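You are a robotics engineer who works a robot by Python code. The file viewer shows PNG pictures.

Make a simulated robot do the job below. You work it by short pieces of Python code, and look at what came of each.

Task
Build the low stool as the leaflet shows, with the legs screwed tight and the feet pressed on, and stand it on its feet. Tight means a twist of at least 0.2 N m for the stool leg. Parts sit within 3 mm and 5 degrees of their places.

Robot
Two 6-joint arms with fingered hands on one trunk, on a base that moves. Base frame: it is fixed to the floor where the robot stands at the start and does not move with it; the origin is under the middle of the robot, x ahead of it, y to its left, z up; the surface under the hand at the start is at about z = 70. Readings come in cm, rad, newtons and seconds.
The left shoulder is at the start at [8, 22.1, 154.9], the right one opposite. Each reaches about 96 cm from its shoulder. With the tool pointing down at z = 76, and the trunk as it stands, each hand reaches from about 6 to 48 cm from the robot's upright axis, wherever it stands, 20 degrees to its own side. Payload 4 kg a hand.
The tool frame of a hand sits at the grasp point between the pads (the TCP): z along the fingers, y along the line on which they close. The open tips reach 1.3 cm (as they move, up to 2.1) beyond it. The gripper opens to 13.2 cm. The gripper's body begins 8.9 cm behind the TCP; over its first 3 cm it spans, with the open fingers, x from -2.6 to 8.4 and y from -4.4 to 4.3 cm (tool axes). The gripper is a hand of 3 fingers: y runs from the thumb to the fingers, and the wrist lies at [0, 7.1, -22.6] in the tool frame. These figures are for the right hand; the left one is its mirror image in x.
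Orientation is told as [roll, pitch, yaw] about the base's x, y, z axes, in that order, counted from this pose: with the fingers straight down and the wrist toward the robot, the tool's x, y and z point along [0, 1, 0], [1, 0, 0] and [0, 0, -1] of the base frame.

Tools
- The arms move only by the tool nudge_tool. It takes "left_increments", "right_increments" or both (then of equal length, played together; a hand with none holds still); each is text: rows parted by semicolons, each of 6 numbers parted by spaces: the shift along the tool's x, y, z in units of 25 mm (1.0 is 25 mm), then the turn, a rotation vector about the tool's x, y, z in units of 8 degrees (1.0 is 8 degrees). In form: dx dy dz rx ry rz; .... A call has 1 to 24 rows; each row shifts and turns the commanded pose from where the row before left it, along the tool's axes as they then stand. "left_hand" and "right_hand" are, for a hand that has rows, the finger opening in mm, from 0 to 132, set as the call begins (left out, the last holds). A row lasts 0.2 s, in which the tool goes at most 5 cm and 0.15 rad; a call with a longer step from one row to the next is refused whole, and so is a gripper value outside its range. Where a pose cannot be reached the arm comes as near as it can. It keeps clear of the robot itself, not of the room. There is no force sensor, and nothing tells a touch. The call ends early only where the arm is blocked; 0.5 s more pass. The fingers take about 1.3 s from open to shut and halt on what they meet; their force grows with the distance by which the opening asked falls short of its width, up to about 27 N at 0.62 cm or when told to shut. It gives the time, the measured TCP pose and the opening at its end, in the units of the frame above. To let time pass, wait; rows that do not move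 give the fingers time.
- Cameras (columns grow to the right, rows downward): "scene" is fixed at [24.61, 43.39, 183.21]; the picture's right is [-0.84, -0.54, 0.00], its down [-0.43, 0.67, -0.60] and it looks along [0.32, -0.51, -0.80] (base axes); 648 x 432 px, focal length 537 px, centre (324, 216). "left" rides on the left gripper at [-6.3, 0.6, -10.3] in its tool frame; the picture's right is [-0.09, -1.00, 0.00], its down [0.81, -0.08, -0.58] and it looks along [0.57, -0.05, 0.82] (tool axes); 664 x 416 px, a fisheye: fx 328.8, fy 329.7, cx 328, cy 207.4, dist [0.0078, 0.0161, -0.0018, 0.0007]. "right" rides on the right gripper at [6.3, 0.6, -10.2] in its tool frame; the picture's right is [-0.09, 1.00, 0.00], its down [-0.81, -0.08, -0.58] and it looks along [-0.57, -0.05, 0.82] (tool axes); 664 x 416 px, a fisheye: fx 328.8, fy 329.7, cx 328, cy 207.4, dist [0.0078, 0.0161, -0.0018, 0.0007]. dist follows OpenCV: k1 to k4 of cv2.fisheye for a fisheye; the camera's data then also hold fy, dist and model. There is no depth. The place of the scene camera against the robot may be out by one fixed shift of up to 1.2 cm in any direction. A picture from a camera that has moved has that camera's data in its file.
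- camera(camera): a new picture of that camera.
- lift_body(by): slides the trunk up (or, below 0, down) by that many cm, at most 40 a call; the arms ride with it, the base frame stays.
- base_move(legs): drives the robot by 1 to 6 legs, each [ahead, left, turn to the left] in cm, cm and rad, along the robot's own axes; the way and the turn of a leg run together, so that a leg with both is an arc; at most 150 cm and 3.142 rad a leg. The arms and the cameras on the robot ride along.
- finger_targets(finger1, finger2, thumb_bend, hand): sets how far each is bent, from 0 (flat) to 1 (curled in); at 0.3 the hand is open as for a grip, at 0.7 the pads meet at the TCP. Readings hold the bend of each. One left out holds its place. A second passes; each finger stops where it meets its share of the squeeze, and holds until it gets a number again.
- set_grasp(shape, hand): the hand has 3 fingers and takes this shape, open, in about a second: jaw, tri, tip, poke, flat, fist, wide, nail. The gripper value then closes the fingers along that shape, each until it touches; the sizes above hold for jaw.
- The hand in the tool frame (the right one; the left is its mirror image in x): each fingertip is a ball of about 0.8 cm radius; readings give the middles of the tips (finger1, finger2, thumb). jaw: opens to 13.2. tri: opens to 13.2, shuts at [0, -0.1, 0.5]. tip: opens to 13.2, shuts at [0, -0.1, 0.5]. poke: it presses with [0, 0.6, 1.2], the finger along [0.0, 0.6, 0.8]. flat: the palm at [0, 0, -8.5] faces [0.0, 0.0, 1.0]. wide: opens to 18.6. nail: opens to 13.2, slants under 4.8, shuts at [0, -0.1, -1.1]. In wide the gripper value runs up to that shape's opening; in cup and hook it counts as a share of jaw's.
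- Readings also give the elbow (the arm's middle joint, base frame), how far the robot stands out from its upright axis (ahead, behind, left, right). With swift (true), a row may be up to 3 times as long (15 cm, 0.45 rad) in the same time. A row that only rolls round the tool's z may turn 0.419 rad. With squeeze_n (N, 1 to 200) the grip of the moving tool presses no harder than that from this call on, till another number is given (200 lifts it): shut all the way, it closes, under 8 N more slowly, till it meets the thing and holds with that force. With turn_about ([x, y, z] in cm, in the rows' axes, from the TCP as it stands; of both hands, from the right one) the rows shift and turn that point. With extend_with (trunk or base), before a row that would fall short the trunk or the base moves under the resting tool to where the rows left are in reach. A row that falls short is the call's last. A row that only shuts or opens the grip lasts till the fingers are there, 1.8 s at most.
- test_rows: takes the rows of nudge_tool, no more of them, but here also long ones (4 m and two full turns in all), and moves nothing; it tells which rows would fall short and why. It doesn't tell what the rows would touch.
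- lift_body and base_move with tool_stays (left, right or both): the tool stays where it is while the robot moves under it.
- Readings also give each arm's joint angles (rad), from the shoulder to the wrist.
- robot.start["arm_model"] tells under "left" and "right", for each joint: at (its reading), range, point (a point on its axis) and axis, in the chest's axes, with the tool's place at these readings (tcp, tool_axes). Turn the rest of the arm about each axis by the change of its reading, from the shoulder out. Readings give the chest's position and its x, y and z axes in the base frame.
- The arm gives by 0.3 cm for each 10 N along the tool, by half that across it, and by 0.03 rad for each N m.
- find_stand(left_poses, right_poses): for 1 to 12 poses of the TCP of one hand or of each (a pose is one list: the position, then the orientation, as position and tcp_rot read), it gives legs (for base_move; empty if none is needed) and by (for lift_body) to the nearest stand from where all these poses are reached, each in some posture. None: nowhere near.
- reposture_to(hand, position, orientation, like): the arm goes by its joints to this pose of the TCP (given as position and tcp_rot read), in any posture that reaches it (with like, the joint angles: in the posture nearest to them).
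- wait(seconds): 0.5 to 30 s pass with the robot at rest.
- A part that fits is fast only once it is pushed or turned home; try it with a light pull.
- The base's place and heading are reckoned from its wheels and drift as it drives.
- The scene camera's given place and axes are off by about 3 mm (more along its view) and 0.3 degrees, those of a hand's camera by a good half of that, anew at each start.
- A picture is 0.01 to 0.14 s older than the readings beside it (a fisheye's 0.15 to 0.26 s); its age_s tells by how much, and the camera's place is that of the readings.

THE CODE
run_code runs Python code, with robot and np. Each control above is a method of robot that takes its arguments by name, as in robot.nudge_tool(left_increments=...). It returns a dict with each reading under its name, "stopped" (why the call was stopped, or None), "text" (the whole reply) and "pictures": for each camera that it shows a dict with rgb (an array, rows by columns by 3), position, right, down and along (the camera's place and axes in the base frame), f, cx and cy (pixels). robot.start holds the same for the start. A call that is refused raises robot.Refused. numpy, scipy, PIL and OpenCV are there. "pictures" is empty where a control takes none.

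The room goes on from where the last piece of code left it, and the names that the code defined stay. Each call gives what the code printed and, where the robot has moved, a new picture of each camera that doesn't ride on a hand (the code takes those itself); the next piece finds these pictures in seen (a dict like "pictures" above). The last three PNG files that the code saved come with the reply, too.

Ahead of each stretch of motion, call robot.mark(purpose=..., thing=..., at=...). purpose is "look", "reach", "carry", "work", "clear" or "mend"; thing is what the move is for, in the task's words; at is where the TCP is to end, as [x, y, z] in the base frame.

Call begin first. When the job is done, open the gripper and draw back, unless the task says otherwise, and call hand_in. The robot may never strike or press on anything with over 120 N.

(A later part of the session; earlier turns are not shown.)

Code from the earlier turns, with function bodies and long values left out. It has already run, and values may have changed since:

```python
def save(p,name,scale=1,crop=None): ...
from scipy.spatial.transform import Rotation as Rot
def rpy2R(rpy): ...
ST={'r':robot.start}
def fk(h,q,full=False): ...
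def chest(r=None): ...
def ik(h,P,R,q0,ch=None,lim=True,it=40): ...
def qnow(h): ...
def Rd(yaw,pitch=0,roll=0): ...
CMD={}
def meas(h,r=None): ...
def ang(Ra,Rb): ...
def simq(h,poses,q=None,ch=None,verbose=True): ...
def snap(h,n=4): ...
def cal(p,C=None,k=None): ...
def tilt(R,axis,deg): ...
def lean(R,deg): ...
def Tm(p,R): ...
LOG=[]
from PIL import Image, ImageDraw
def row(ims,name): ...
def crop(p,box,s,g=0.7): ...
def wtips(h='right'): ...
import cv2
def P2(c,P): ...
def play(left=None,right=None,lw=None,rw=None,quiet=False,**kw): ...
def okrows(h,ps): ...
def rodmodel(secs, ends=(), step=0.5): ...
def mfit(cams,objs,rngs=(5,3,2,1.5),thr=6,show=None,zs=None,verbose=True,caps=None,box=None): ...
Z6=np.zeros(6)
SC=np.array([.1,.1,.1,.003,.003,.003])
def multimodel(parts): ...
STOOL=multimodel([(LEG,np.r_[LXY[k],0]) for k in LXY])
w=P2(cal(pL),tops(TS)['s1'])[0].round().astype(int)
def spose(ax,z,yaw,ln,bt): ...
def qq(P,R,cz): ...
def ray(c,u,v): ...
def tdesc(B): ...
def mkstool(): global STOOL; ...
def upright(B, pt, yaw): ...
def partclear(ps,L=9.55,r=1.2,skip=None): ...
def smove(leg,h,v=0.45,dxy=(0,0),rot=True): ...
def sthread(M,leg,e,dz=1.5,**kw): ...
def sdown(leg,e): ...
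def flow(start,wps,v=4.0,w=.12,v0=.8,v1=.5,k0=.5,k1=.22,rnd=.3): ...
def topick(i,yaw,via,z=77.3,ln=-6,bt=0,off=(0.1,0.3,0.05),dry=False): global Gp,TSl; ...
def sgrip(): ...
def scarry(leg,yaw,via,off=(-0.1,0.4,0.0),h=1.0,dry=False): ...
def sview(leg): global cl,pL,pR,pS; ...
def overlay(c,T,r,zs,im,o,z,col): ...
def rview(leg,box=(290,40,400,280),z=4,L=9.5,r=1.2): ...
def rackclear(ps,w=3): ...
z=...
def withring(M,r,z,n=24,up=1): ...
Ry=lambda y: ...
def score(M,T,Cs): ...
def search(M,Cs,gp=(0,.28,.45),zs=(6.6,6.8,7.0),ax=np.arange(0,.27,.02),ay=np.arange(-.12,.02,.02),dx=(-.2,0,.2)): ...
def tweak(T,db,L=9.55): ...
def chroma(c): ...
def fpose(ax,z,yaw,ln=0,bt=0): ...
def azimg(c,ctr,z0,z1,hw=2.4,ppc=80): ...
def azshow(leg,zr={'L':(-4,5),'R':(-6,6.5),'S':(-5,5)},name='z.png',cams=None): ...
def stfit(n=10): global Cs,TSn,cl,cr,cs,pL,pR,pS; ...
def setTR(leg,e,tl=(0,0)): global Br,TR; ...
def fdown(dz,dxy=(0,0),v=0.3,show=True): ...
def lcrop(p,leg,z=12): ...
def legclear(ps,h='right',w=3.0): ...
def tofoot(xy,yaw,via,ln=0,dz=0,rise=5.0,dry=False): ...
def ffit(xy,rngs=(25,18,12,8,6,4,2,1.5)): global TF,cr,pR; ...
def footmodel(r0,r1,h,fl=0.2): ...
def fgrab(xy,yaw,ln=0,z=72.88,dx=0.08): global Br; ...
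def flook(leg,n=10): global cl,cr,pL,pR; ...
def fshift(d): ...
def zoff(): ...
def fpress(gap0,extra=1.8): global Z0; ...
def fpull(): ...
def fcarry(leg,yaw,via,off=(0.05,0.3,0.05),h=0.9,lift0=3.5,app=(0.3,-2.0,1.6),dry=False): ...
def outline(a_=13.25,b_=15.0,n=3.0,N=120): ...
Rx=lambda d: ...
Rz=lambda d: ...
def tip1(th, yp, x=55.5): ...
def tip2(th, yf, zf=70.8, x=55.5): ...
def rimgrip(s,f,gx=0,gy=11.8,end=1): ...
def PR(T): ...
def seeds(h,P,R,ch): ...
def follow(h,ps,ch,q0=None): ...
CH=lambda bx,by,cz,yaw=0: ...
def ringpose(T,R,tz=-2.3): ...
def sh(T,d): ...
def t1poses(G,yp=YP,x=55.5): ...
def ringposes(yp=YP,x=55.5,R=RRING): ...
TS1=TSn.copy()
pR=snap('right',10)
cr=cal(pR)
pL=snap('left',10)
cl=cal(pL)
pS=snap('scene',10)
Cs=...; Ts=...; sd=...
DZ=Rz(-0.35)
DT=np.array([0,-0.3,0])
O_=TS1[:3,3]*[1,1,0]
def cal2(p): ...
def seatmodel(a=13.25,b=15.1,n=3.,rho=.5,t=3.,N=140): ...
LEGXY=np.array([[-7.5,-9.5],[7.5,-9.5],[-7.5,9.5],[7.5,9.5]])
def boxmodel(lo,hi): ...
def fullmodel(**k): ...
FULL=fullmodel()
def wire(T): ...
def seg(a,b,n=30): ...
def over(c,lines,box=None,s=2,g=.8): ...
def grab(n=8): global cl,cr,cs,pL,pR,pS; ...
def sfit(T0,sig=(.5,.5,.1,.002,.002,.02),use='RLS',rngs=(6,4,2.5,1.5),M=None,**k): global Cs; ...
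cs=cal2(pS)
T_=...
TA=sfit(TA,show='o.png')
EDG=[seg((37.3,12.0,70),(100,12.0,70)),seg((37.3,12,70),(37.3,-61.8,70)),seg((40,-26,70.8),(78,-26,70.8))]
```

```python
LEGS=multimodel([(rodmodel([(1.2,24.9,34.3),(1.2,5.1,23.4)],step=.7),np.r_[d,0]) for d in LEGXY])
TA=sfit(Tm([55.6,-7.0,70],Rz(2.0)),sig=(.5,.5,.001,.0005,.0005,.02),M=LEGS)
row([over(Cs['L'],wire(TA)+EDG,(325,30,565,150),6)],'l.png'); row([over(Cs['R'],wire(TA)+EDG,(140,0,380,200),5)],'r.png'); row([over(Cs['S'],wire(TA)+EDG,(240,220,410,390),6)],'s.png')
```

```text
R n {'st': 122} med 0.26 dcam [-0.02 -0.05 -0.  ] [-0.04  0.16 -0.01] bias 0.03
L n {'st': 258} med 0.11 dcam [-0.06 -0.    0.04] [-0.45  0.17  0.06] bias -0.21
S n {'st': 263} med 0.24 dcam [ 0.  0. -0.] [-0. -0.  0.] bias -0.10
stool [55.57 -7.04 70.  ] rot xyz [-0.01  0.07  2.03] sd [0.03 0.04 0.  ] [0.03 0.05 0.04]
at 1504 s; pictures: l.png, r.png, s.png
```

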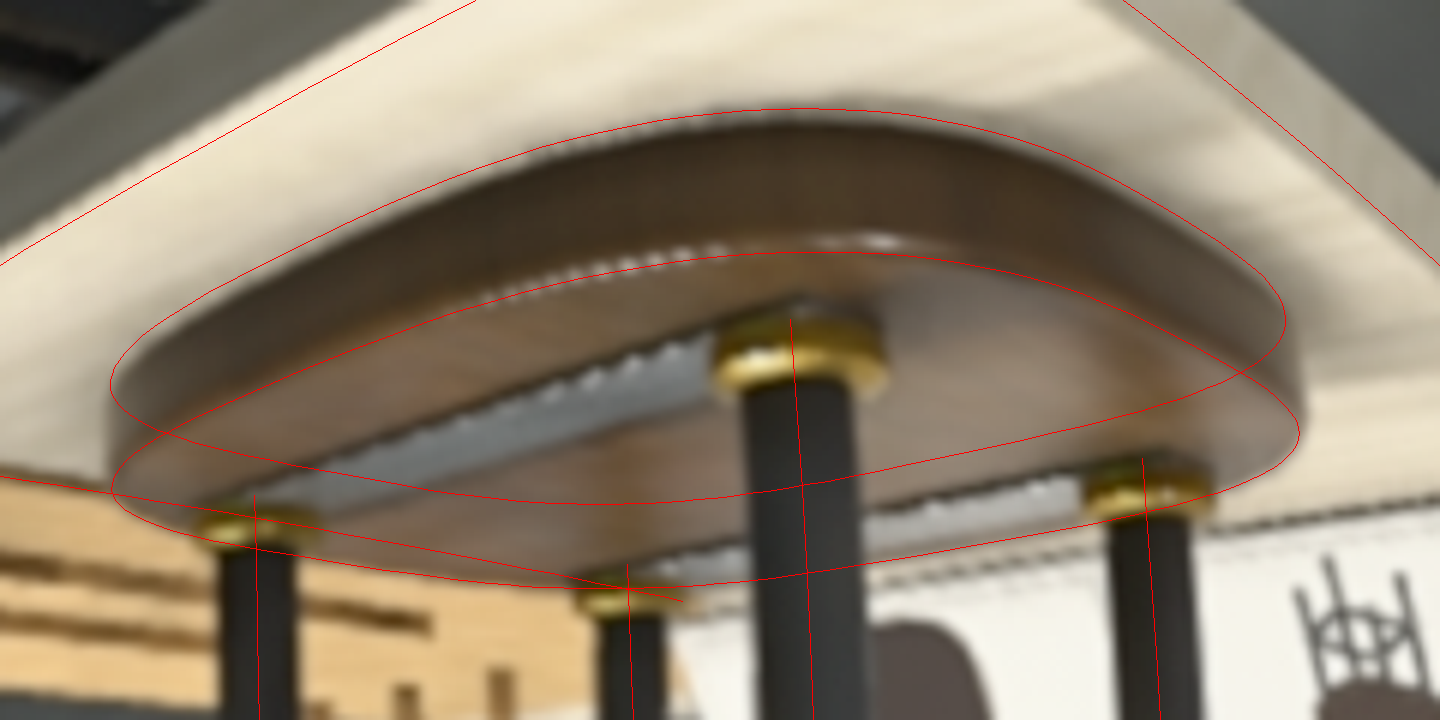

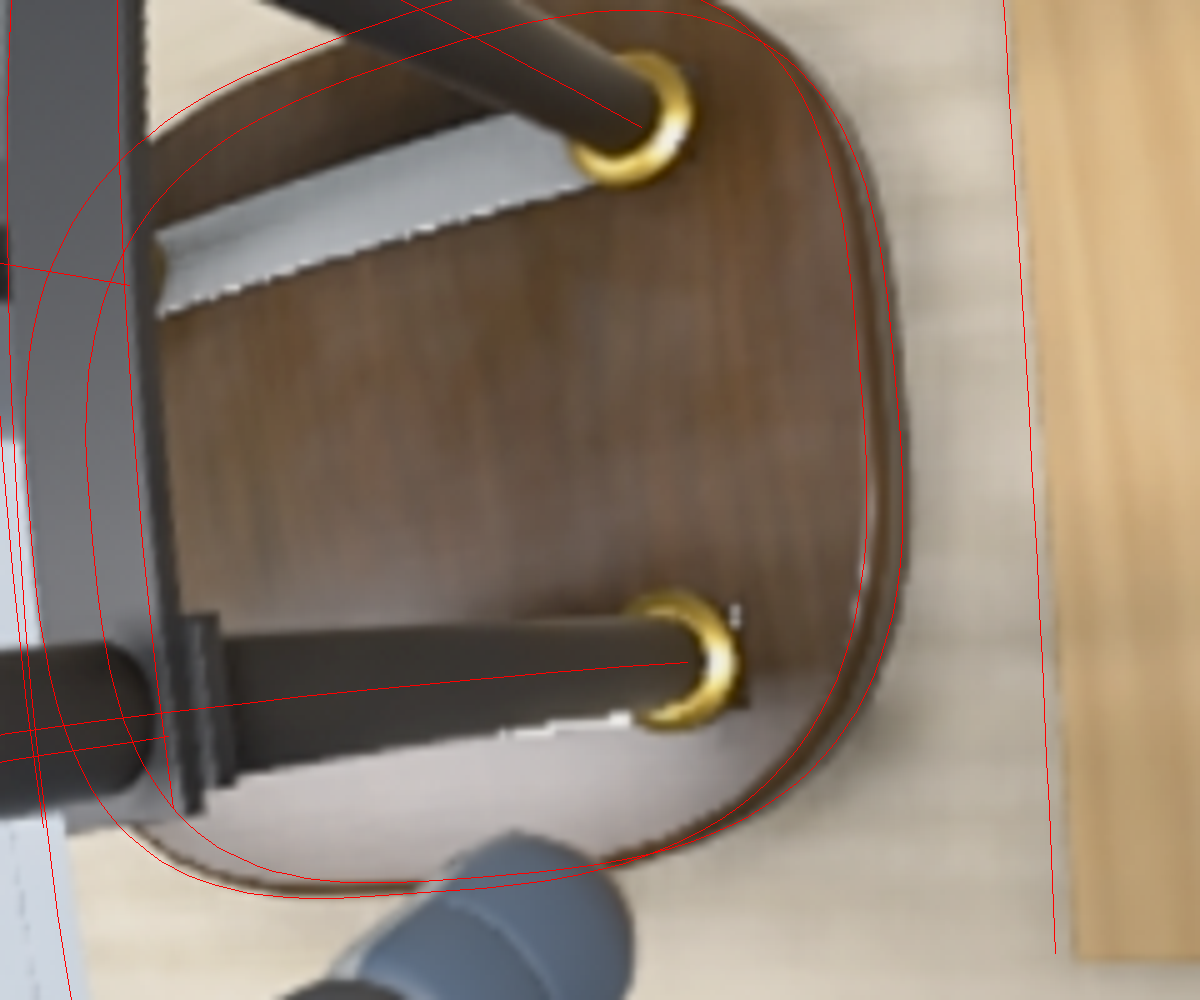

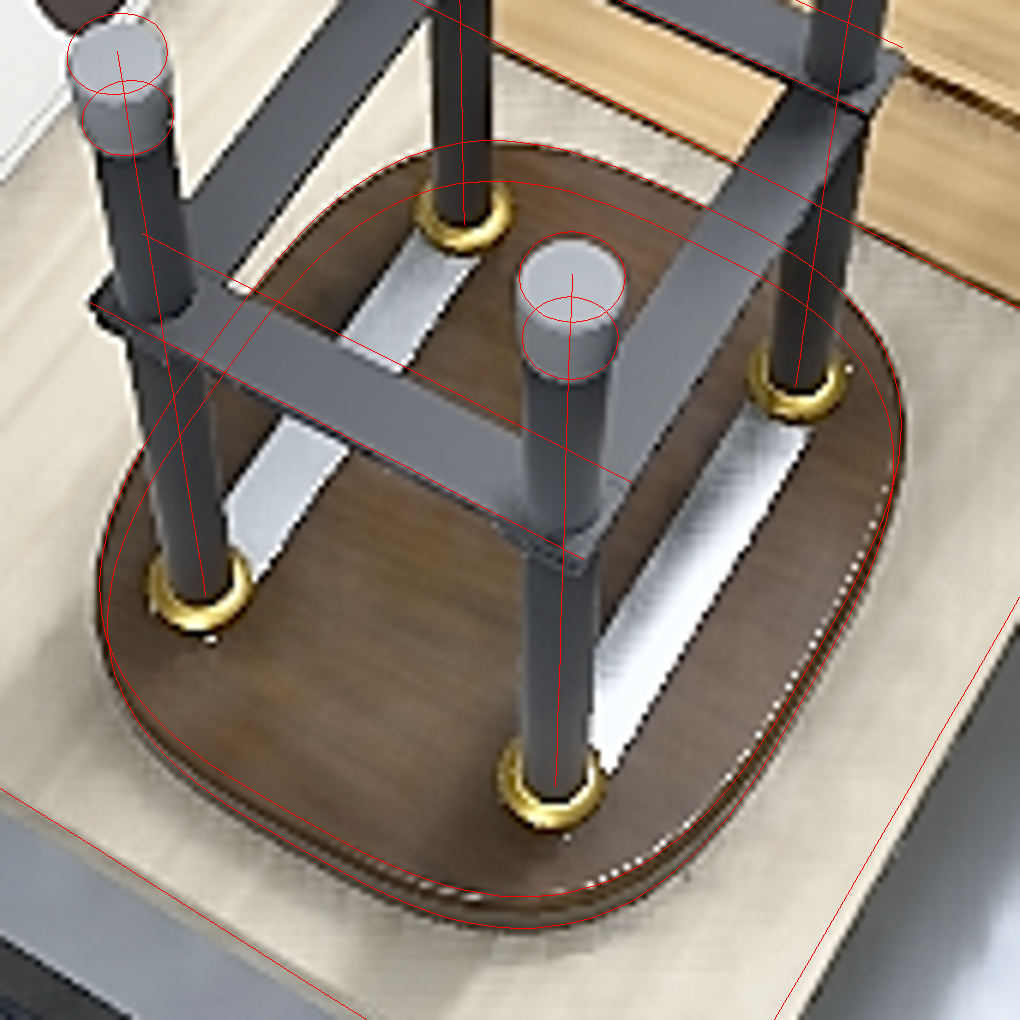

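```python
AA,BB=13.35,15.3
FULL=fullmodel(a=AA,b=BB,rho=.3)
def hcaps(h,P,R,w,elbow=None):
    s=1 if h=='right' else -1; C=[]; ph=np.radians(np.interp(w,[0,2.3,4.7,9,13],[68,60,52,30,10]))
    for nm,x,sg in (('f1',1.2,1),('f2',-1.2,1),('th',0,-1)):
        t=np.array([x,sg*(w/2+.82),.45]); dip=t+2.0*np.array([0,sg*np.sin(ph),-np.cos(ph)]); pip=np.array([x,sg*max(3.9,min(7.3,(w/2+.82)*0.55+3.4)),-3.6]); mc=np.array([x,sg*2.8,-9.5])
        C+=[(nm+'tip',t,dip,.85),(nm+'mid',dip,pip,1.0),(nm+'prox',pip,mc,1.25)]
    C+=[('palm',[0,1.5,-11.5],[0,-1.5,-11.5],3.0),('neck',[0,0,-14.],[0,3.5,-18.4],4.2),('wrist',[0,7.1,-22.6],[0,7.1,-22.7],5.8),('clamp',[-s*4,0,-12.],[-s*4,0,-13.],1.8),
        ('cam',[s*6.9,-1,-10.4],[s*6.9,2.2,-10.4],1.6),('cam2',[s*3,.6,-12.],[s*7.5,.6,-13.],1.8)]
    C=[(n,P+R@np.array(a,float),P+R@np.array(b,float),r0) for n,a,b,r0 in C]
    if elbow is not None: C.append(('fore',P+R@[0,7.1,-22.6],np.array(elbow),5.))
    return C
def sbox(X,lo,hi):
    d=np.maximum(np.array(lo)-X,X-np.array(hi)); return np.linalg.norm(np.maximum(d,0),axis=-1)+np.minimum(d.max(-1),0)
def sworld(X):
    n=np.array([-26,0,15.]); n/=np.linalg.norm(n); u=np.array([15,0,26.]); u/=np.linalg.norm(u); Y=X-[82,0,70]
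    return dict(table=sbox(X,(36.8,-61.8,66.5),(104,12.45,70)),tray=sbox(X,(40,-60,70),(100,-26.2,70.8)),ribs=np.minimum(sbox(X,(41,-35,70),(70,-32.8,72.05)),sbox(X,(41,-44,70),(70,-41.8,72.05))),
        t2=sbox(X,(38,-130,81.5),(104,-61,84.9)),leaflet=sbox(np.stack([Y@u,Y[...,1],Y@n],-1),(0,-30,-.5),(30.5,12.3,0)),tleg=sbox(X,(40,5,0),(46,11,67)))
_Q=seatmodel(AA,BB,N=360)['Q']
def sstool(X,T):
    Y=(X-T[:3,3])@T[:3,:3]; d2=np.linalg.norm(Y[:,None,:2]-_Q,axis=-1).min(1)*np.sign(np.abs(Y[:,0]/AA)**3+np.abs(Y[:,1]/BB)**3-1); dz=np.abs(Y[:,2]-1.5)-1.5
    rr=np.linalg.norm(Y[:,None,:2]-LEGXY,axis=-1).min(1); cyl=lambda r0,z0,z1:np.hypot(np.maximum(rr-r0,0),np.maximum(np.maximum(z0-Y[:,2],Y[:,2]-z1),0))
    A=np.abs(Y)*[1,1,0]+Y*[0,0,1]
    return dict(seat=np.hypot(np.maximum(d2,0),np.maximum(dz,0))+np.minimum(np.maximum(d2,dz),0),legs=np.minimum(cyl(1.2,3,37),cyl(2,3,4.8)),feet=cyl(1.5,34.3,37.7),
        rails=np.minimum(sbox(A,(6,0,23.4),(9,11,24.3)),sbox(A,(0,8,24),(9.2,11,24.8))),bars=sbox(A,(6,0,3),(9,11,3.7)))
def clear(h,ps,w,Ts=None,q=None,ch=None,skip=(),top=5,arm=True):
    q=qnow(h) if q is None else q; c,C=ch or chest(); best={}
    for i,(P,R) in enumerate(ps):
        el=None
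        if arm: q,e=ik(h,P,R,q,(c,C),lim=False); el=c+C@fk(h,q,True)[2][2]
        cp=hcaps(h,P,R,w[i] if np.ndim(w) else w,el); X=np.concatenate([seg(a,b,12 if n=='fore' else 5) for n,a,b,r0 in cp]); nm=sum([[n]*(12 if n=='fore' else 5) for n,*_ in cp],[]); rad=np.array(sum([[r0]*(12 if n=='fore' else 5) for n,a,b,r0 in cp],[]))
        D=sworld(X)
        if Ts is not None: D.update(sstool(X,Ts[i] if isinstance(Ts,list) else Ts))
        for k,d in D.items():
            d=d-rad
            for j in np.argsort(d):
                if any(k==a and b in nm[j] for a,b in skip): continue
                if d[j]<best.get(k,(99,))[0]: best[k]=(round(float(d[j]),1),nm[j],i)
                break
    o=sorted(best.items(),key=lambda kv:kv[1][0])[:top]; print(h,'clear:',o); return o[0][1][0]
def jpath(h,qs,v=4.2,w=.135,ch=None,n=None):
    c,C=ch or chest(); from scipy.interpolate import PchipInterpolator as PI
    qs=np.array(qs); u=np.r_[0,np.cumsum(np.abs(np.diff(qs,axis=0)).max(1))]; F=PI(u,qs)(np.linspace(0,u[-1],400)) if len(qs)>2 else np.linspace(qs[0],qs[1],400)
    fine=[(c+C@p,C@R) for p,R in (fk(h,q) for q in F)]
    return fine
def retime(fine,v=4.2,w=.135,v0=1.,v1=.6,k0=.5,k1=.3,n=None):
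    ds=np.array([max(np.linalg.norm(b[0]-a[0]),ang(a[1],b[1])*v/w) for a,b in zip(fine[:-1],fine[1:])]); s=np.r_[0,np.cumsum(ds)]; S=s[-1]
    sm=(s[1:]+s[:-1])/2; vv=np.minimum(v,np.minimum(v0+k0*sm,v1+k1*(S-sm))); t_=np.r_[0,np.cumsum(ds/vv)]; n=n or int(np.ceil(t_[-1]))
    return [fine[min(len(fine)-1,int(np.searchsorted(t_,t_[-1]*(i+1)/n-1e-9)))] for i in range(n)]
TB=Tm([55.6,2.5,70],Rz(2.0)); GL=rimgrip(47,-1,gy=11.9)
Pg,Rg=PR(TB@GL); Ppre=Pg-8*Rg[:,2]
m,wh,Q=follow('left',[(Ppre,Rg),(Pg,Rg)],chest()); print(Pg,Ppre,m,wh,Q)
fine=jpath('left',[qnow('left'),Q[0]]); pl=retime(fine); pl[-1]=(Ppre,Rg); print(len(pl)); print(np.array([np.r_[p,R[:,2]] for p,R in pl])[::3])
clear('left',pl,8,TB); simq('left',pl)
Rp=tilt(lean(Rd(-90),-20),[0,1,0],10); tipc=np.array([0,5.55,.48])
Pp=lambda y,z=71.65:(np.array([55.65,y,z])-Rp@tipc,Rp)
pr=flow(CMD['right'],[(np.array([54.5,-27.5,84.]),Rp),(Pp(-24.6,74)[0],Rp),Pp(-23.9)],v=3.5,k1=.25,v1=.4); print(len(pr),pr[-1][0])
clear('right',pr,9.5,TA); simq('right',pr+[Pp(-18),Pp(-13.6)])
```

```text
[54.85 14.69 71.5 ] [48.81 19.94 71.5 ] 0.699197194860243 (1, 2) [[ 0.93  0.31  0.75  0.91 -1.3  -2.01]
 [ 0.74  0.32  0.73  0.97 -1.17 -1.92]]
39
[[21.23 15.57 86.17  0.42 -0.7  -0.57]
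 [22.01 18.79 82.05  0.38 -0.58 -0.72]
 [23.78 23.39 77.64  0.38 -0.37 -0.85]
 [26.34 27.89 74.53  0.42 -0.14 -0.9 ]
 [29.66 31.87 72.65  0.5   0.06 -0.86]
 [33.55 34.78 71.91  0.62  0.22 -0.76]
 [37.73 36.17 72.05  0.75  0.29 -0.59]
 [41.7  35.84 72.65  0.87  0.26 -0.41]
 [45.07 33.9  73.28  0.96  0.14 -0.24]
 [47.65 30.49 73.59  0.99 -0.07 -0.09]
 [49.02 26.23 73.26  0.95 -0.31 -0.01]
 [49.17 22.32 72.36  0.85 -0.53  0.01]
 [48.92 20.46 71.71  0.78 -0.63  0.  ]]
left clear: [('seat', (2.9, 'f2tip', 38)), ('legs', (4.4, 'f2tip', 38)), ('bars', (5.2, 'f2tip', 38)), ('table', (6.3, 'thtip', 38)), ('tleg', (8.3, 'thtip', 38))]
left 39 rows; err 0.01 margin (0.107, 'row', 0, 'joint', 4) max dq 0.16 q [ 0.93  0.31  0.75  0.91 -1.3  -2.01]
17 [ 55.57 -18.85  73.99]
right clear: [('table', (0.6, 'f2tip', 16)), ('seat', (0.6, 'f2tip', 16)), ('tray', (1.2, 'f2mid', 16)), ('legs', (2.6, 'palm', 16)), ('rails', (3.7, 'neck', 12))]
right 19 rows; err 0.01 margin (0.199, 'row', 0, 'joint', 4) max dq 0.12 q [-0.43  0.36  1.11  1.03 -1.02  1.6 ]
at 1504 s; pictures: none, as the robot has not moved
```

```python
K=232; pl1=retime(fine[:K+1],w=.142,v1=2,k1=.6,v0=1.5); pl2=retime(fine[K:],w=.142,v0=2,k0=.6); pl2[-1]=(Ppre,Rg); print(len(pl1),len(pl2))
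pr=flow(CMD['right'],[(np.array([54.5,-27.5,84.]),Rp),(Pp(-24.7,74)[0],Rp),Pp(-23.9)],v=2.3,k1=.25,v1=.4); print(len(pr))
if len(pl1)<=24 and okrows('left',pl1) and okrows('right',pr):
    robot.mark(purpose='reach',thing='seat',at=[55.6,-18.9,74.0])
    play(left=pl1,right=pr,lw=75,rw=95)
    print(wtips('right'),ST['r']['right_fingertips'],qnow('left'))
    grab(); row([over(cr,wire(TA)+EDG)],'r.png')
```

```text
20 18
20
left t=1509.4 [39.77 36.28 72.27] [-59.47  -9.68 103.65] w 7.48 | meas-cmd [-0.04  0.07 -0.06] [-0.05  0.05  0.  ] chest [-1.82, -21.82, 133.14]
right t=1509.4 [ 55.66 -18.81  74.04] [  9.8   20.05 -90.13] w 9.43 | meas-cmd [0.09 0.04 0.05] [ 0.05  0.19 -0.06] chest [-1.82, -21.82, 133.14]
[[ 56.93 -23.92  71.89]
 [ 54.58 -23.78  71.47]
 [ 55.76 -13.4   75.61]] [[1.22, 5.53, 0.48], [-1.17, 5.55, 0.52], [0.02, -5.62, 0.39]] [ 1.21  0.07  1.29  1.04 -1.56 -0.02]
at 1509 s; pictures: scene, r.png
```

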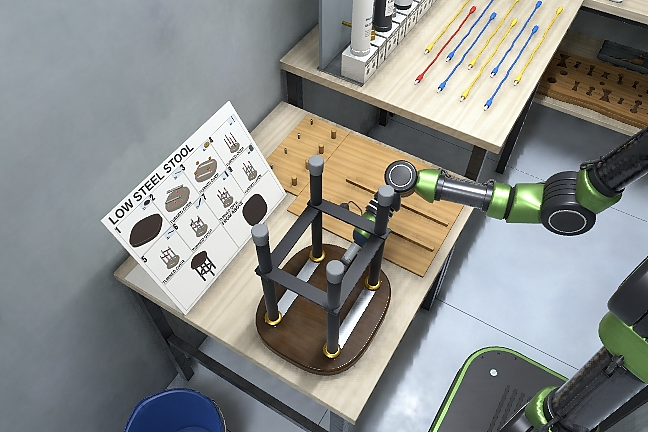

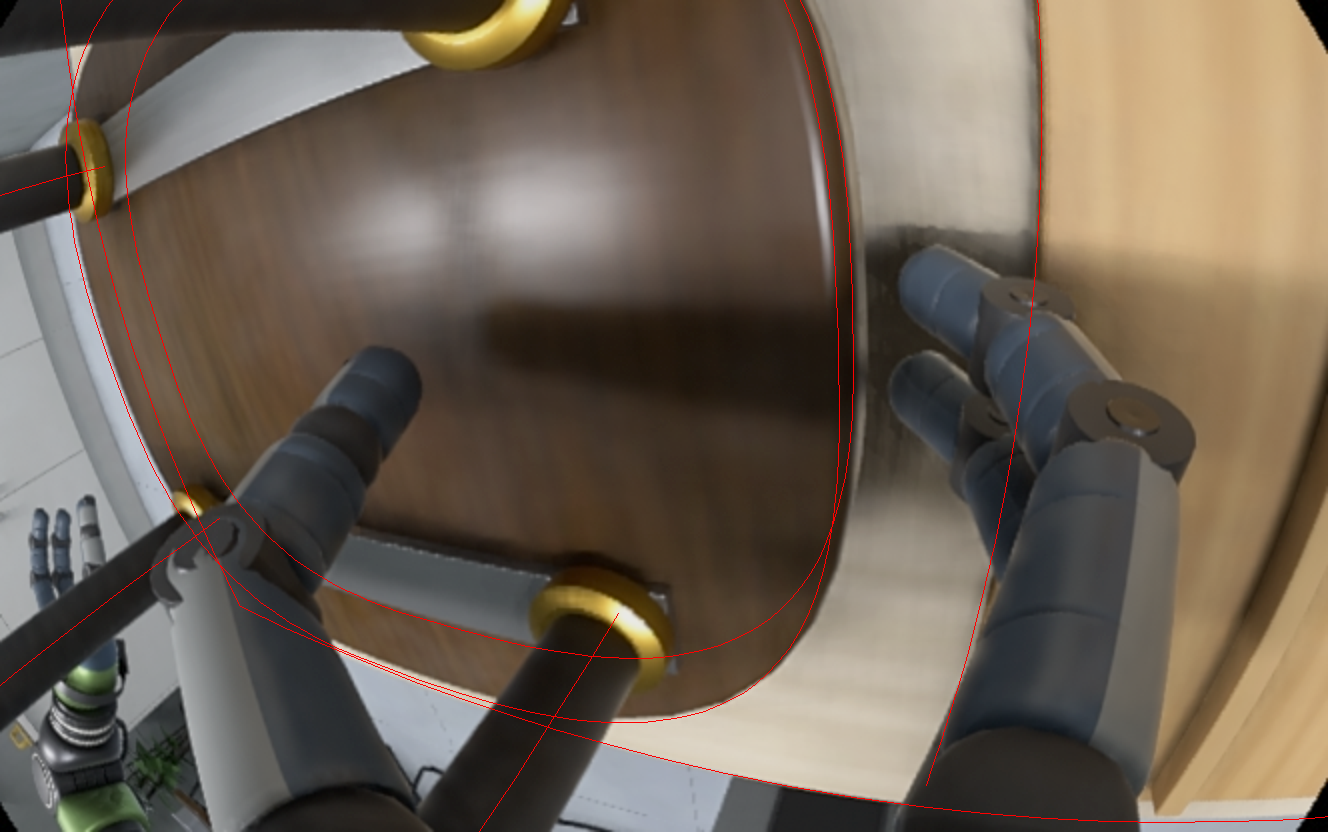

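```python
F0=np.array(ST['r']['right_fingertips']); off0=meas('right')[0]-CMD['right'][0]
pr=flow(CMD['right'],[Pp(-13.5,71.7)],v=.75,v0=.3,k0=.2,v1=.25,k1=.2); print(len(pr))
if okrows('left',pl2) and okrows('right',pr):
    robot.mark(purpose='work',thing='seat',at=[round(float(v),1) for v in pr[-1][0]])
    play(left=pl2,right=pr)
    print(wtips('right'),np.array(ST['r']['right_fingertips'])-F0,ST['r']['right_bend'],meas('right')[0]-CMD['right'][0]-off0,qnow('left'))
    grab(); TB=sfit(Tm([55.6,wtips('right')[:2,1].mean()+.8+BB,70],Rz(2.0)),sig=(1,.5,.001,.0005,.0005,.05),rngs=(10,6,4,2.5,1.5))
    row([over(Cs['R'],wire(TB)+EDG)],'r.png'); row([over(Cs['L'],wire(TB)+EDG)],'l.png')
```

```text
18
left t=1514.5 [48.75 20.04 71.4 ] [  98.72  -89.84 -139.63] w 7.48 | meas-cmd [-0.06  0.1  -0.1 ] [ 0.1  -0.12  0.09] chest [-1.82, -22.18, 133.19]
right t=1514.5 [55.63 -9.56 73.84] [  9.85  18.33 -90.47] w 9.5 | meas-cmd [ 0.06 -1.11 -0.2 ] [-1.66  0.14 -0.42] chest [-1.82, -22.18, 133.19]
[[ 56.8  -14.83  71.79]
 [ 54.46 -14.88  71.33]
 [ 55.76  -4.11  75.25]] [[-0.07  0.11  0.01]
 [-0.06  0.3  -0.02]
 [ 0.    0.    0.  ]] [0.41, 0.4, 0.42] [-0.03 -1.15 -0.25] [ 0.94  0.31  0.75  0.92 -1.3  -2.02]
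R n {'st': 73} med 0.24 dcam [-0.08  0.13 -0.05] [ 0.26 -0.38  0.22] bias 0.27
L n {'st': 96} med 0.15 dcam [ 0.14 -0.21 -0.25] [-0.26 -0.09 -0.33] bias 0.09
S n {'st': 169} med 0.17 dcam [-0. -0. -0.] [ 0. -0.  0.] bias 0.14
stool [55.47  1.04 70.  ] rot xyz [0.01 0.02 2.15] sd [0.01 0.02 0.  ] [0.03 0.03 0.08]
at 1515 s; pictures: scene, r.png, l.png
```

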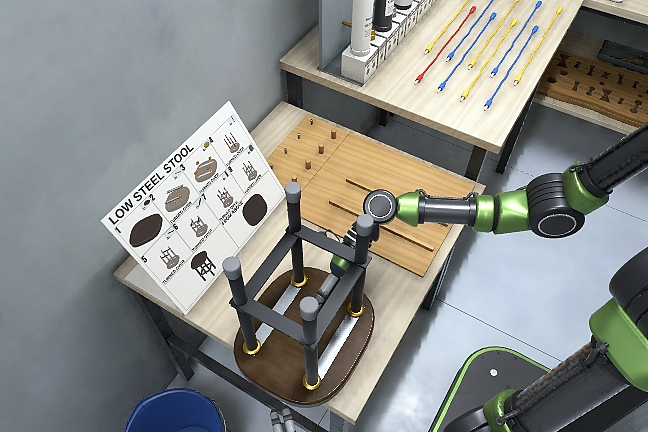

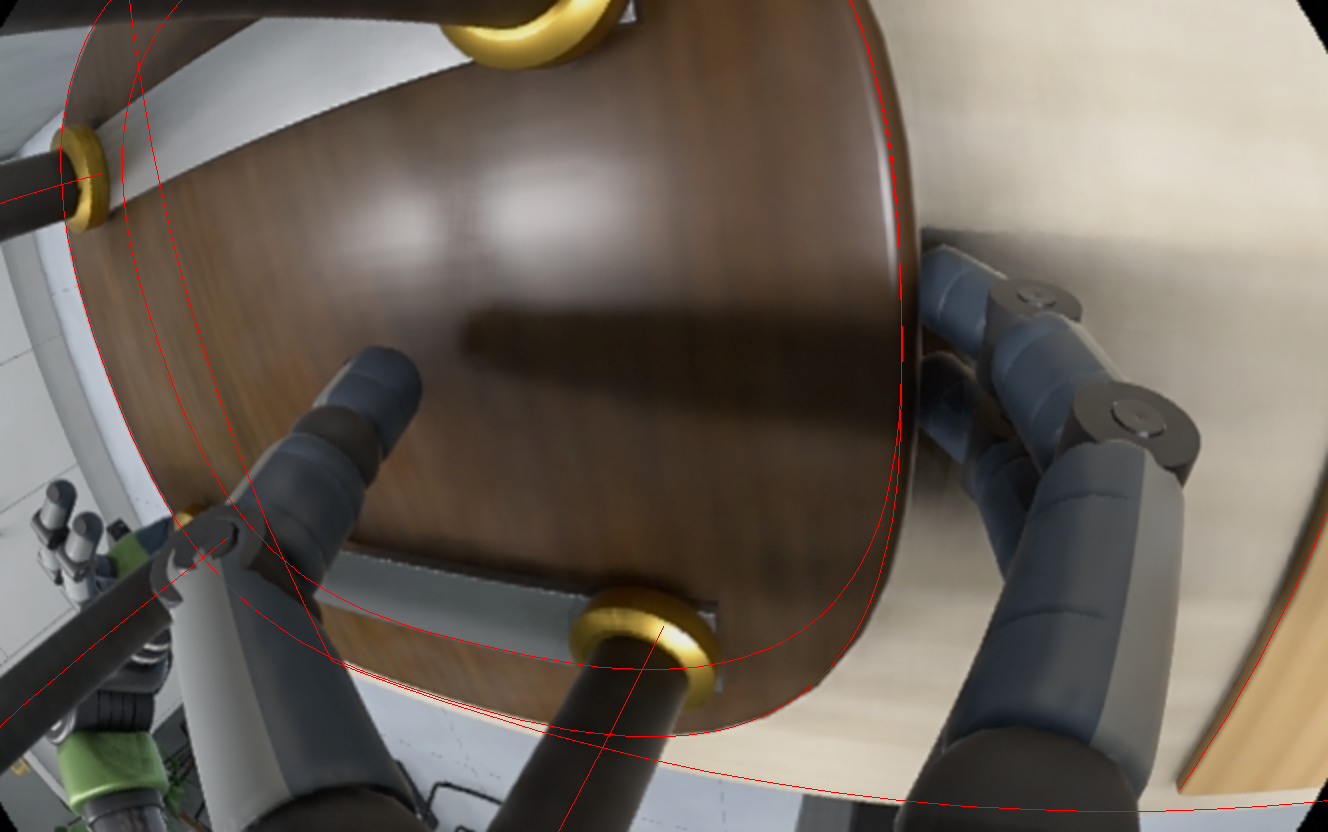

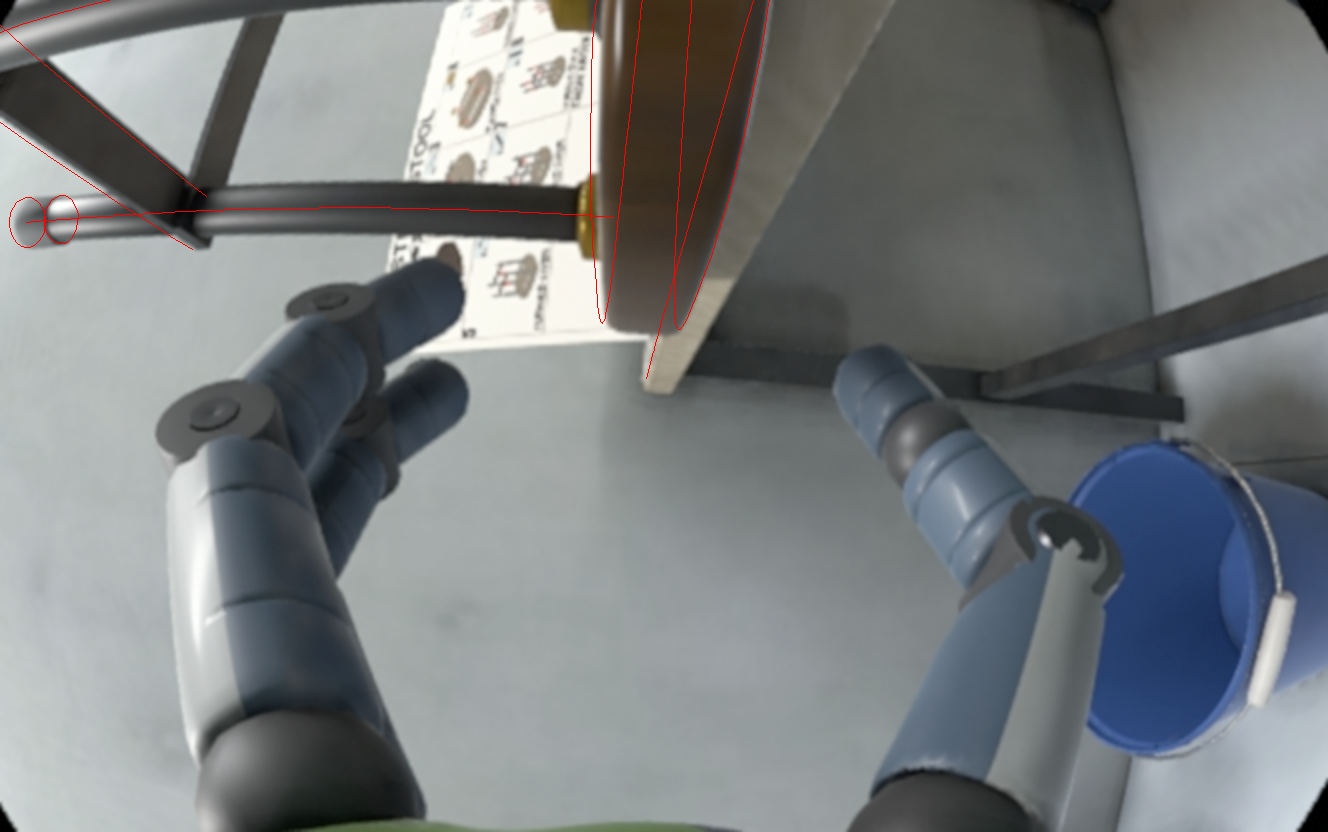

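```python
np.set_printoptions(precision=3,suppress=True,linewidth=200)
h='right'; q=qnow(h); qm,e=ik(h,*meas(h),q,None,lim=False); qc,e2=ik(h,*CMD[h],q,None,lim=False); print(q,qm,qc,'dq',qm-qc,e,e2)
c,C=chest(); p,R,pts,axs=fk(h,q,True); tip=C.T@(wtips(h)[:2].mean(0)-c)
print('tau per N (cm) for -y',np.array([a@np.cross(tip-p_,[0,-1,0]) for p_,a in zip(pts,axs)]))
print('tau per N (cm) for +z',np.array([a@np.cross(tip-p_,[0,0,1]) for p_,a in zip(pts,axs)]))
for x in LOG[-8:]: print(x['clock'],x['chest position'],x['chest axes'],x['robot x, y, heading'])
print(ST['r']['text'])
print({k:(type(v).__name__) for k,v in robot.start.items()}); print(robot.start['arm_model']['right'])
```

```text
[-0.429  0.346  1.152  0.977 -1.033  1.642] [-0.427  0.358  1.126  0.986 -1.027  1.629] [-0.437  0.367  1.106  1.025 -1.013  1.604] dq [ 0.01  -0.009  0.02  -0.039 -0.014  0.025] 0.006921928072987852 0.00022964635759792592
tau per N (cm) for -y [ 49.856 -25.728 -11.573 -19.147  -0.279  -0.718]
tau per N (cm) for +z [ 0.145 57.642 41.272  5.774  3.833 -2.516]
1495.2 [20.18, -24.32, 142.23] [[1.0, -0.0013, -0.0018], [0.0013, 1.0, -0.0016], [0.0018, 0.0016, 1.0]] [19.6, -24.82, -0.007]
1495.6 [20.16, -24.32, 142.22] [[1.0, -0.0012, -0.0017], [0.0012, 1.0, -0.0016], [0.0017, 0.0016, 1.0]] [19.59, -24.82, -0.007]
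1496.1 [20.13, -24.28, 142.23] [[1.0, -0.0011, -0.0015], [0.0011, 1.0, -0.0018], [0.0015, 0.0018, 1.0]] [19.59, -24.82, -0.007]
1500.6 [19.94, -24.44, 142.2] [[1.0, -0.0012, -0.0011], [0.0012, 1.0, -0.0002], [0.0011, 0.0002, 1.0]] [19.6, -24.82, -0.007]
1502.5 [-1.36, -21.83, 142.24] [[1.0, -0.0005, -0.0042], [0.0005, 1.0, 0.0001], [0.0042, -0.0001, 1.0]] [-1.8, -21.69, 0.001]
1504.1 [-1.81, -21.9, 133.11] [[1.0, -0.0005, -0.0014], [0.0005, 1.0, -0.0003], [0.0014, 0.0003, 1.0]] [-1.85, -21.68, 0.001]
1509.4 [-1.82, -21.82, 133.14] [[1.0, -0.0005, -0.0018], [0.0005, 1.0, -0.001], [0.0018, 0.001, 1.0]] [-2.07, -22.0, -0.002]
1514.5 [-1.82, -22.18, 133.19] [[1.0, -0.0008, -0.002], [0.0008, 1.0, 0.002], [0.002, -0.002, 1.0]] [-2.07, -22.01, -0.002]
clock: 1514.5
left_position: [48.75, 20.04, 71.4]
left_tcp_rot: [1.723, -1.568, -2.437]
left_width: 7.48
left_shape: jaw
left_bend: [0.47, 0.47, 0.47]
left_fingertips: [[-1.17, 4.5, 0.54], [1.18, 4.59, 0.5], [-0.09, -4.62, 0.52]]
left_joint angles: [0.935, 0.311, 0.0, 0.747, 0.918, -1.304, -2.025]
left_elbow: [15.02, 12.31, 98.68]
right_position: [55.63, -9.56, 73.84]
right_tcp_rot: [0.172, 0.32, -1.579]
right_width: 9.5
right_shape: jaw
right_bend: [0.41, 0.4, 0.42]
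right_fingertips: [[1.15, 5.64, 0.49], [-1.23, 5.85, 0.5], [0.02, -5.62, 0.39]]
right_joint angles: [-0.429, 0.346, 0.0, 1.152, 0.977, -1.033, 1.642]
right_elbow: [20.8, -37.18, 99.35]
left joints allow a turn about the tool's z of: [0.873, -0.349]
right joints allow a turn about the tool's z of: [0.873, -5.061]
trunk travel left (down, up): [-58.3, 25.7]
robot x, y, heading: [-2.07, -22.01, -0.002]
stands out: [64.4, 29.0, 62.1, 31.9]
chest position: [-1.82, -22.18, 133.19]
chest axes: [[1.0, -0.0008, -0.002], [0.0008, 1.0, 0.002], [0.002, -0.002, 1.0]]
{'stopped': 'NoneType', 'text': 'str', 'clock': 'float', 'left_position': 'list', 'left_tcp_rot': 'list', 'left_width': 'float', 'left_shape': 'str', 'left_bend': 'list', 'left_fingertips': 'list', 'left_joint angles': 'list', 'left_elbow': 'list', 'right_position': 'list', 'right_tcp_rot': 'list', 'right_width': 'float', 'right_shape': 'str', 'right_bend': 'list', 'right_fingertips': 'list', 'right_joint angles': 'list', 'right_elbow': 'list', 'trunk travel left (down, up)': 'list', 'robot x, y, heading': 'list', 'stands out': 'list', 'chest position': 'list', 'chest axes': 'list', 'pictures': 'dict', 'arm_model': 'dict'}
{'at': [0.48922, 0.48258, 0.0, 0.91595, -0.33982, -2.01114, -0.53739], 'range': [[-1.8675, 1.8675], [-1.15192, 2.16421], [0.0, 0.0], [0.03491, 2.56563], [-2.86234, 2.86234], [-2.00713, 2.00713], [-3.00197, 3.00197]], 'point': [[7.49, -21.9, 10.42], [7.52, -21.91, 0.06], [12.16, -24.37, -9.89], [25.95, -31.7, -31.33], [34.91, -36.47, -36.91], [55.14, -47.24, -40.82], [50.67, -47.25, -46.2]], 'axis': [[0.0031, -0.0011, -1.0], [-0.47, -0.8827, -0.0005], [0.0, 0.0, 0.0], [-0.47, -0.8827, -0.0005], [0.8702, -0.4632, -0.1682], [-0.3937, -0.8587, 0.3281], [-0.639, -0.0009, -0.7692]], 'slides': [False, False,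 False, False, False, False, False], 'tcp': [48.19, -47.27, -63.41], 'tool_axes': [[0.0, 1.0, -0.0012], [1.0, 0.0, 0.005], [0.005, -0.0012, -1.0]]}
at 1515 s; pictures: none, as the robot has not moved
```

```python
for x in LOG[-75:]:
    A=np.array(x['chest axes']); print(x['clock'],np.array(x['right_position']),np.round(np.degrees(x['right_tcp_rot']),1),x['right_width'],x['chest position'],'ax %.1f ay %.1f az %.1f'%(A[1,2]*1e3,A[2,0]*1e3,A[0,1]*1e3))
```

```text
1404.9 [ 48.14 -16.26 106.38] [  0.7  -2.  -92.1] 2.13 [19.83, -24.42, 150.24] ax -0.4 ay -0.4 az -1.2
1406.4 [ 48.21 -16.21 107.08] [  0.5  -2.3 -91.9] 1.98 [19.89, -24.46, 150.17] ax -0.6 ay 0.6 az -1.3
1406.9 [ 48.21 -16.2  107.07] [  0.3  -2.5 -91.8] 1.98 [19.9, -24.44, 150.16] ax -0.9 ay 0.7 az -1.3
1408.6 [ 48.15 -16.27 105.88] [  0.8  -2.  -92. ] 2.17 [19.81, -24.58, 150.21] ax -0.1 ay -0.8 az -1.3
1409.1 [ 48.12 -16.27 105.87] [  0.8  -2.  -92. ] 2.17 [19.83, -24.56, 150.2] ax -0.3 ay -0.7 az -1.3
1410.3 [ 48.11 -16.35 106.14] [  0.2  -2.3 -91.8] 2.09 [20.05, -24.18, 150.17] ax -1.4 ay 1.0 az -1.2
1410.8 [ 48.11 -16.36 106.15] [  0.2  -2.3 -91.8] 2.06 [20.06, -24.2, 150.2] ax -1.3 ay 1.0 az -1.2
1411.3 [ 48.11 -16.38 106.19] [  0.2  -2.5 -91.9] 2.01 [20.1, -24.17, 150.19] ax -1.5 ay 1.3 az -1.2
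1411.8 [ 48.21 -16.3  106.18] [  0.2  -2.5 -91.9] 2.0 [20.09, -24.17, 150.2] ax -1.5 ay 1.3 az -1.2
1413.6 [ 48.14 -16.54 112.21] [  0.3  -2.4 -91.8] 4.57 [20.06, -24.28, 150.3] ax -0.8 ay 0.9 az -1.2
1417.6 [ 70.41 -28.8   75.86] [  -0.1    0.1 -107.6] 4.57 [20.09, -24.3, 150.25] ax -0.5 ay 1.4 az -1.2
1418.1 [ 70.42 -28.79  75.86] [   0.     0.1 -107.6] 4.57 [20.09, -24.3, 150.25] ax -0.6 ay 1.4 az -1.2
1419.5 [ 70.57 -28.73  73.36] [  -0.1    0.1 -107.6] 3.96 [20.11, -24.29, 150.25] ax -0.6 ay 1.5 az -1.2
1420.0 [ 70.55 -28.74  73.35] [   0.     0.1 -107.6] 3.96 [20.09, -24.3, 150.25] ax -0.6 ay 1.4 az -1.2
1422.0 [ 70.55 -28.74  73.34] [   0.     0.1 -107.6] 2.06 [20.09, -24.3, 150.25] ax -0.6 ay 1.5 az -1.2
1426.3 [ 63.72 -15.53 109.55] [  0.   -1.7 -97.9] 2.09 [20.07, -24.25, 150.25] ax -0.9 ay 1.3 az -1.2
1426.8 [ 63.72 -15.51 109.54] [  0.   -1.7 -97.9] 2.09 [20.07, -24.25, 150.25] ax -0.9 ay 1.3 az -1.2
1427.9 [ 63.51 -15.87 108.93] [ -2.3  -5.4 -97.9] 2.09 [20.13, -24.36, 150.18] ax -0.9 ay 1.4 az -1.2
1428.4 [ 63.49 -15.88 108.92] [ -2.4  -5.6 -98. ] 2.09 [20.13, -24.37, 150.18] ax -0.9 ay 1.3 az -1.2
1429.1 [ 63.75 -15.76 108.95] [ -2.4  -5.6 -98. ] 2.09 [20.13, -24.36, 150.18] ax -0.9 ay 1.3 az -1.2
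1429.6 [ 63.7  -15.76 108.99] [ -2.4  -5.6 -98. ] 2.09 [20.13, -24.37, 150.18] ax -0.9 ay 1.3 az -1.2
1430.9 [ 63.57 -15.74 107.61] [ -2.4  -5.6 -98. ] 2.09 [20.14, -24.35, 150.18] ax -1.0 ay 1.4 az -1.2
1431.4 [ 63.57 -15.74 107.6 ] [ -2.4  -5.6 -98. ] 2.09 [20.14, -24.34, 150.18] ax -1.1 ay 1.4 az -1.2
1433.5 [ 63.66 -15.52 105.95] [ -1.9  -5.4 -98. ] 2.27 [19.85, -24.45, 150.19] ax -0.2 ay 0.1 az -1.3
1434.0 [ 63.9  -15.63 106.  ] [ -1.9  -5.5 -97.9] 2.27 [19.86, -24.46, 150.17] ax -0.1 ay 0.2 az -1.2
1435.2 [ 63.71 -15.78 106.28] [ -2.3  -5.6 -97.9] 2.02 [20.39, -24.16, 150.18] ax -1.8 ay 3.5 az -1.1
1435.7 [ 63.68 -15.71 106.65] [ -2.2  -5.6 -97.9] 2.03 [20.26, -24.2, 150.22] ax -1.4 ay 2.8 az -1.3
1437.8 [ 63.81 -15.69 105.7 ] [ -1.9  -5.3 -98. ] 2.21 [19.94, -24.36, 150.28] ax -0.5 ay 0.4 az -1.3
1438.3 [ 63.78 -15.56 105.55] [ -1.9  -5.4 -97.9] 2.21 [19.98, -24.34, 150.27] ax -0.6 ay 0.7 az -1.2
1439.3 [ 63.87 -15.62 105.82] [ -2.2  -5.7 -97.9] 2.07 [20.31, -24.11, 150.13] ax -1.5 ay 3.0 az -1.1
1439.8 [ 63.85 -15.65 105.84] [ -2.2  -5.6 -97.9] 2.04 [20.32, -24.11, 150.16] ax -1.5 ay 3.0 az -1.2
1441.7 [ 63.52 -15.94 112.26] [ -2.3  -5.6 -97.9] 4.6 [20.13, -24.35, 150.24] ax -0.9 ay 1.4 az -1.2
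1445.5 [ 87.18 -35.24  83.64] [  -0.1    0.2 -157. ] 4.61 [20.16, -24.38, 150.29] ax -0.4 ay 1.9 az -1.2
1447.3 [ 87.25 -35.27  75.8 ] [  -0.1    0.2 -157. ] 4.61 [20.18, -24.37, 142.57] ax -0.5 ay 1.9 az -1.2
1447.8 [ 87.26 -35.27  75.79] [  -0.1    0.2 -157. ] 4.61 [20.19, -24.37, 142.57] ax -0.5 ay 1.9 az -1.2
1449.5 [ 86.82 -34.69  73.38] [   0.2   -0.1 -147. ] 3.89 [20.15, -24.45, 142.24] ax -0.5 ay 1.9 az -1.2
1450.0 [ 86.82 -34.68  73.39] [   0.2   -0.1 -147. ] 3.89 [20.15, -24.45, 142.24] ax -0.5 ay 1.9 az -1.2
1452.5 [ 86.82 -34.68  73.38] [   0.2   -0.1 -147. ] 2.12 [20.15, -24.45, 142.24] ax -0.5 ay 1.9 az -1.2
1456.0 [ 73.27 -18.42 107.48] [   0.5   -1.9 -117. ] 2.19 [20.11, -24.4, 142.24] ax -0.9 ay 1.6 az -1.3
1459.1 [ 47.4    2.63 109.56] [  0.   -2.3 -84.9] 2.19 [20.03, -24.26, 142.25] ax -1.5 ay 1.0 az -1.2
1459.6 [ 47.38   2.63 109.55] [  0.   -2.2 -84.9] 2.19 [20.04, -24.26, 142.25] ax -1.5 ay 1.0 az -1.2
1460.7 [ 47.71   2.87 109.21] [ -3.   -1.7 -84.7] 2.19 [20.05, -24.26, 142.25] ax -1.5 ay 1.1 az -1.2
1461.2 [ 47.73   2.92 109.23] [ -3.3  -1.7 -84.7] 2.19 [20.05, -24.26, 142.25] ax -1.5 ay 1.1 az -1.2
1461.8 [ 47.61   2.8  109.06] [ -3.   -1.7 -84.7] 2.19 [20.05, -24.26, 142.25] ax -1.5 ay 1.1 az -1.2
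1462.3 [ 47.58   2.8  109.05] [ -3.   -1.7 -84.7] 2.18 [20.04, -24.26, 142.25] ax -1.5 ay 1.0 az -1.2
1463.6 [ 47.73   2.76 108.05] [ -3.2  -1.8 -84.7] 2.18 [20.05, -24.27, 142.25] ax -1.4 ay 1.1 az -1.2
1464.1 [ 47.72   2.77 108.04] [ -3.3  -1.7 -84.7] 2.18 [20.04, -24.26, 142.25] ax -1.5 ay 1.0 az -1.2
1466.6 [ 47.62   2.83 106.28] [ -2.8  -1.3 -84.9] 2.51 [19.82, -24.46, 142.12] ax 0.0 ay -0.6 az -1.1
1467.1 [ 47.66   2.86 106.08] [ -2.9  -1.4 -84.7] 2.56 [19.83, -24.44, 142.11] ax -0.1 ay -0.5 az -1.2
1468.3 [ 47.67   2.73 106.24] [ -3.2  -2.  -84.9] 2.38 [20.07, -24.25, 142.22] ax -2.1 ay 1.3 az -1.2
1468.8 [ 47.67   2.71 106.27] [ -3.2  -1.9 -84.8] 2.38 [20.08, -24.26, 142.25] ax -2.1 ay 1.4 az -1.2
1470.8 [ 47.76   2.61 112.58] [ -3.2  -1.7 -84.8] 4.67 [20.04, -24.23, 142.17] ax -1.5 ay 1.0 az -1.2
1476.0 [ 86.94 -44.35  75.82] [  -0.2    0.1 -167.8] 4.7 [20.13, -24.49, 142.26] ax -0.3 ay 1.8 az -1.2
1476.5 [ 86.94 -44.35  75.81] [  -0.2    0.1 -167.8] 4.7 [20.13, -24.48, 142.26] ax -0.3 ay 1.8 az -1.2
1478.0 [ 86.73 -43.78  73.4 ] [  -0.2    0.1 -167.8] 3.95 [20.13, -24.48, 142.26] ax -0.3 ay 1.9 az -1.2
1478.5 [ 86.73 -43.77  73.4 ] [  -0.2    0.1 -167.8] 3.95 [20.13, -24.48, 142.26] ax -0.3 ay 1.9 az -1.2
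1480.4 [ 86.72 -43.78  73.39] [  -0.2    0.1 -167.8] 2.27 [20.13, -24.48, 142.26] ax -0.3 ay 1.9 az -1.2
1483.6 [ 74.92 -23.61 103.65] [   0.1   -1.9 -125.4] 2.28 [20.08, -24.32, 142.17] ax -1.0 ay 1.6 az -1.3
1486.4 [ 62.65   3.43 109.63] [ -0.2  -2.1 -94.8] 2.31 [20.0, -24.23, 142.35] ax -1.5 ay 1.4 az -1.2
1486.9 [ 62.61   3.47 109.6 ] [ -0.1  -2.1 -94.9] 2.31 [20.01, -24.23, 142.35] ax -1.6 ay 1.4 az -1.2
1488.0 [ 62.34   3.25 109.11] [ -0.1  -2.1 -94.9] 2.31 [20.01, -24.23, 142.35] ax -1.6 ay 1.4 az -1.2
1488.5 [ 62.34   3.25 109.13] [ -0.1  -2.1 -94.9] 2.31 [20.01, -24.24, 142.35] ax -1.5 ay 1.4 az -1.2
1489.8 [ 62.3    3.31 107.89] [ -0.1  -2.1 -94.9] 2.32 [20.03, -24.24, 142.35] ax -1.5 ay 1.6 az -1.3
1490.3 [ 62.3    3.31 107.86] [ -0.1  -2.1 -94.9] 2.32 [20.03, -24.24, 142.35] ax -1.5 ay 1.6 az -1.2
1492.5 [ 62.39   3.25 106.19] [  0.3  -1.4 -94.9] 2.46 [19.77, -24.51, 142.22] ax 0.1 ay -0.6 az -1.2
1493.0 [ 62.35   3.34 106.  ] [  0.2  -1.6 -94.9] 2.46 [19.78, -24.5, 142.21] ax 0.1 ay -0.5 az -1.3
1494.7 [ 62.36   3.3  106.36] [ -0.2  -2.1 -94.9] 2.36 [20.18, -24.32, 142.22] ax -1.6 ay 1.8 az -1.3
1495.2 [ 62.36   3.3  106.36] [ -0.2  -2.1 -94.9] 2.32 [20.18, -24.32, 142.23] ax -1.6 ay 1.8 az -1.3
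1495.6 [ 62.38   3.3  106.37] [ -0.3  -2.1 -94.9] 2.32 [20.16, -24.32, 142.22] ax -1.6 ay 1.7 az -1.2
1496.1 [ 62.38   3.3  106.38] [ -0.2  -2.1 -94.9] 2.31 [20.13, -24.28, 142.23] ax -1.8 ay 1.5 az -1.1
1500.6 [ 68.01 -34.9  111.25] [ 22.2  15.  -88.1] 4.67 [19.94, -24.44, 142.2] ax -0.2 ay 1.1 az -1.2
1502.5 [ 46.55 -32.4  111.07] [ 22.1  14.8 -88. ] 4.67 [-1.36, -21.83, 142.24] ax 0.1 ay 4.2 az -0.5
1504.1 [ 46.13 -32.4  102.17] [ 22.3  14.8 -88.1] 4.67 [-1.81, -21.9, 133.11] ax -0.3 ay 1.4 az -0.5
1509.4 [ 55.66 -18.81  74.04] [  9.8  20.1 -90.1] 9.43 [-1.82, -21.82, 133.14] ax -1.0 ay 1.8 az -0.5
1514.5 [55.63 -9.56 73.84] [  9.9  18.3 -90.5] 9.5 [-1.82, -22.18, 133.19] ax 2.0 ay 2.0 az -0.8
at 1515 s; pictures: none, as the robot has not moved
```

```python
L_=[x for x in LOG if abs(x['robot x, y, heading'][0]-19.6)<.3]
def feats(x):
    c=np.array(x['chest position']); F=[]
    pts=[]
    for h in ('left','right'):
        P=np.array(x[h+'_position']); R=rpy2R(x[h+'_tcp_rot']); pts.append([np.array(x[h+'_elbow']),P+R@[0,7.1,-22.6],P])
    pts=np.array(pts).sum(0)-2*c
    return pts
Fe=np.array([feats(x) for x in L_]); t_=np.array([x['clock'] for x in L_]); AX=np.array([np.array(x['chest axes']) for x in L_]); ay=(AX[:,2,0]-AX[:,0,2])/2*1e3; ax=(AX[:,1,2]-AX[:,2,1])/2*1e3; cz=np.array([x['chest position'][2] for x in L_])
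from scipy.optimize import least_squares
My=np.c_[Fe[:,:,0],np.ones(len(t_)),cz-145]; s=least_squares(lambda k:My@k-ay,np.zeros(5),loss='cauchy',f_scale=.08); ry=ay-My@s.x; print(s.x*1e2,np.median(np.abs(ry)))
Mx=np.c_[Fe[:,:,1],np.ones(len(t_)),cz-145]; s2=least_squares(lambda k:Mx@k-ax,np.zeros(5),loss='cauchy',f_scale=.08); print(s2.x*1e2,np.median(np.abs(ax-Mx@s2.x)))
KY,KX=s.x,s2.x
import matplotlib; matplotlib.use('Agg'); import matplotlib.pyplot as plt
fig,A=plt.subplots(4,1,figsize=(18,13))
w=np.array([x['right_width'] for x in L_]); z=np.array([x['right_position'][2] for x in L_])
for a,(t0,t1) in zip(A,((60,420),(420,780),(780,1140),(1140,1505))):
    k=(t_>=t0)&(t_<=t1); a.plot(t_[k],ry[k],'k.'); a.plot(t_[k],w[k]/5-1.5,'r-',lw=.6); a.plot(t_[k],(z[k]-70)/40+.7,'b-',lw=.6); a.set_ylim(-1.6,2); a.grid()
plt.tight_layout(); plt.savefig('o.png',dpi=90)
```

```text
[  2.754   1.097   0.514 -29.344   0.037] 0.08264737518563203
[-2.696 -0.908 -0.751 -5.208 -0.018] 0.05345801487972529
Traceback (most recent call last):
  File "code519", line 15, in <module>
    import matplotlib; matplotlib.use('Agg'); import matplotlib.pyplot as plt
    ^^^^^^^^^^^^^^^^^
ModuleNotFoundError: No module named 'matplotlib'
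at 1515 s; pictures: none, as the robot has not moved
```

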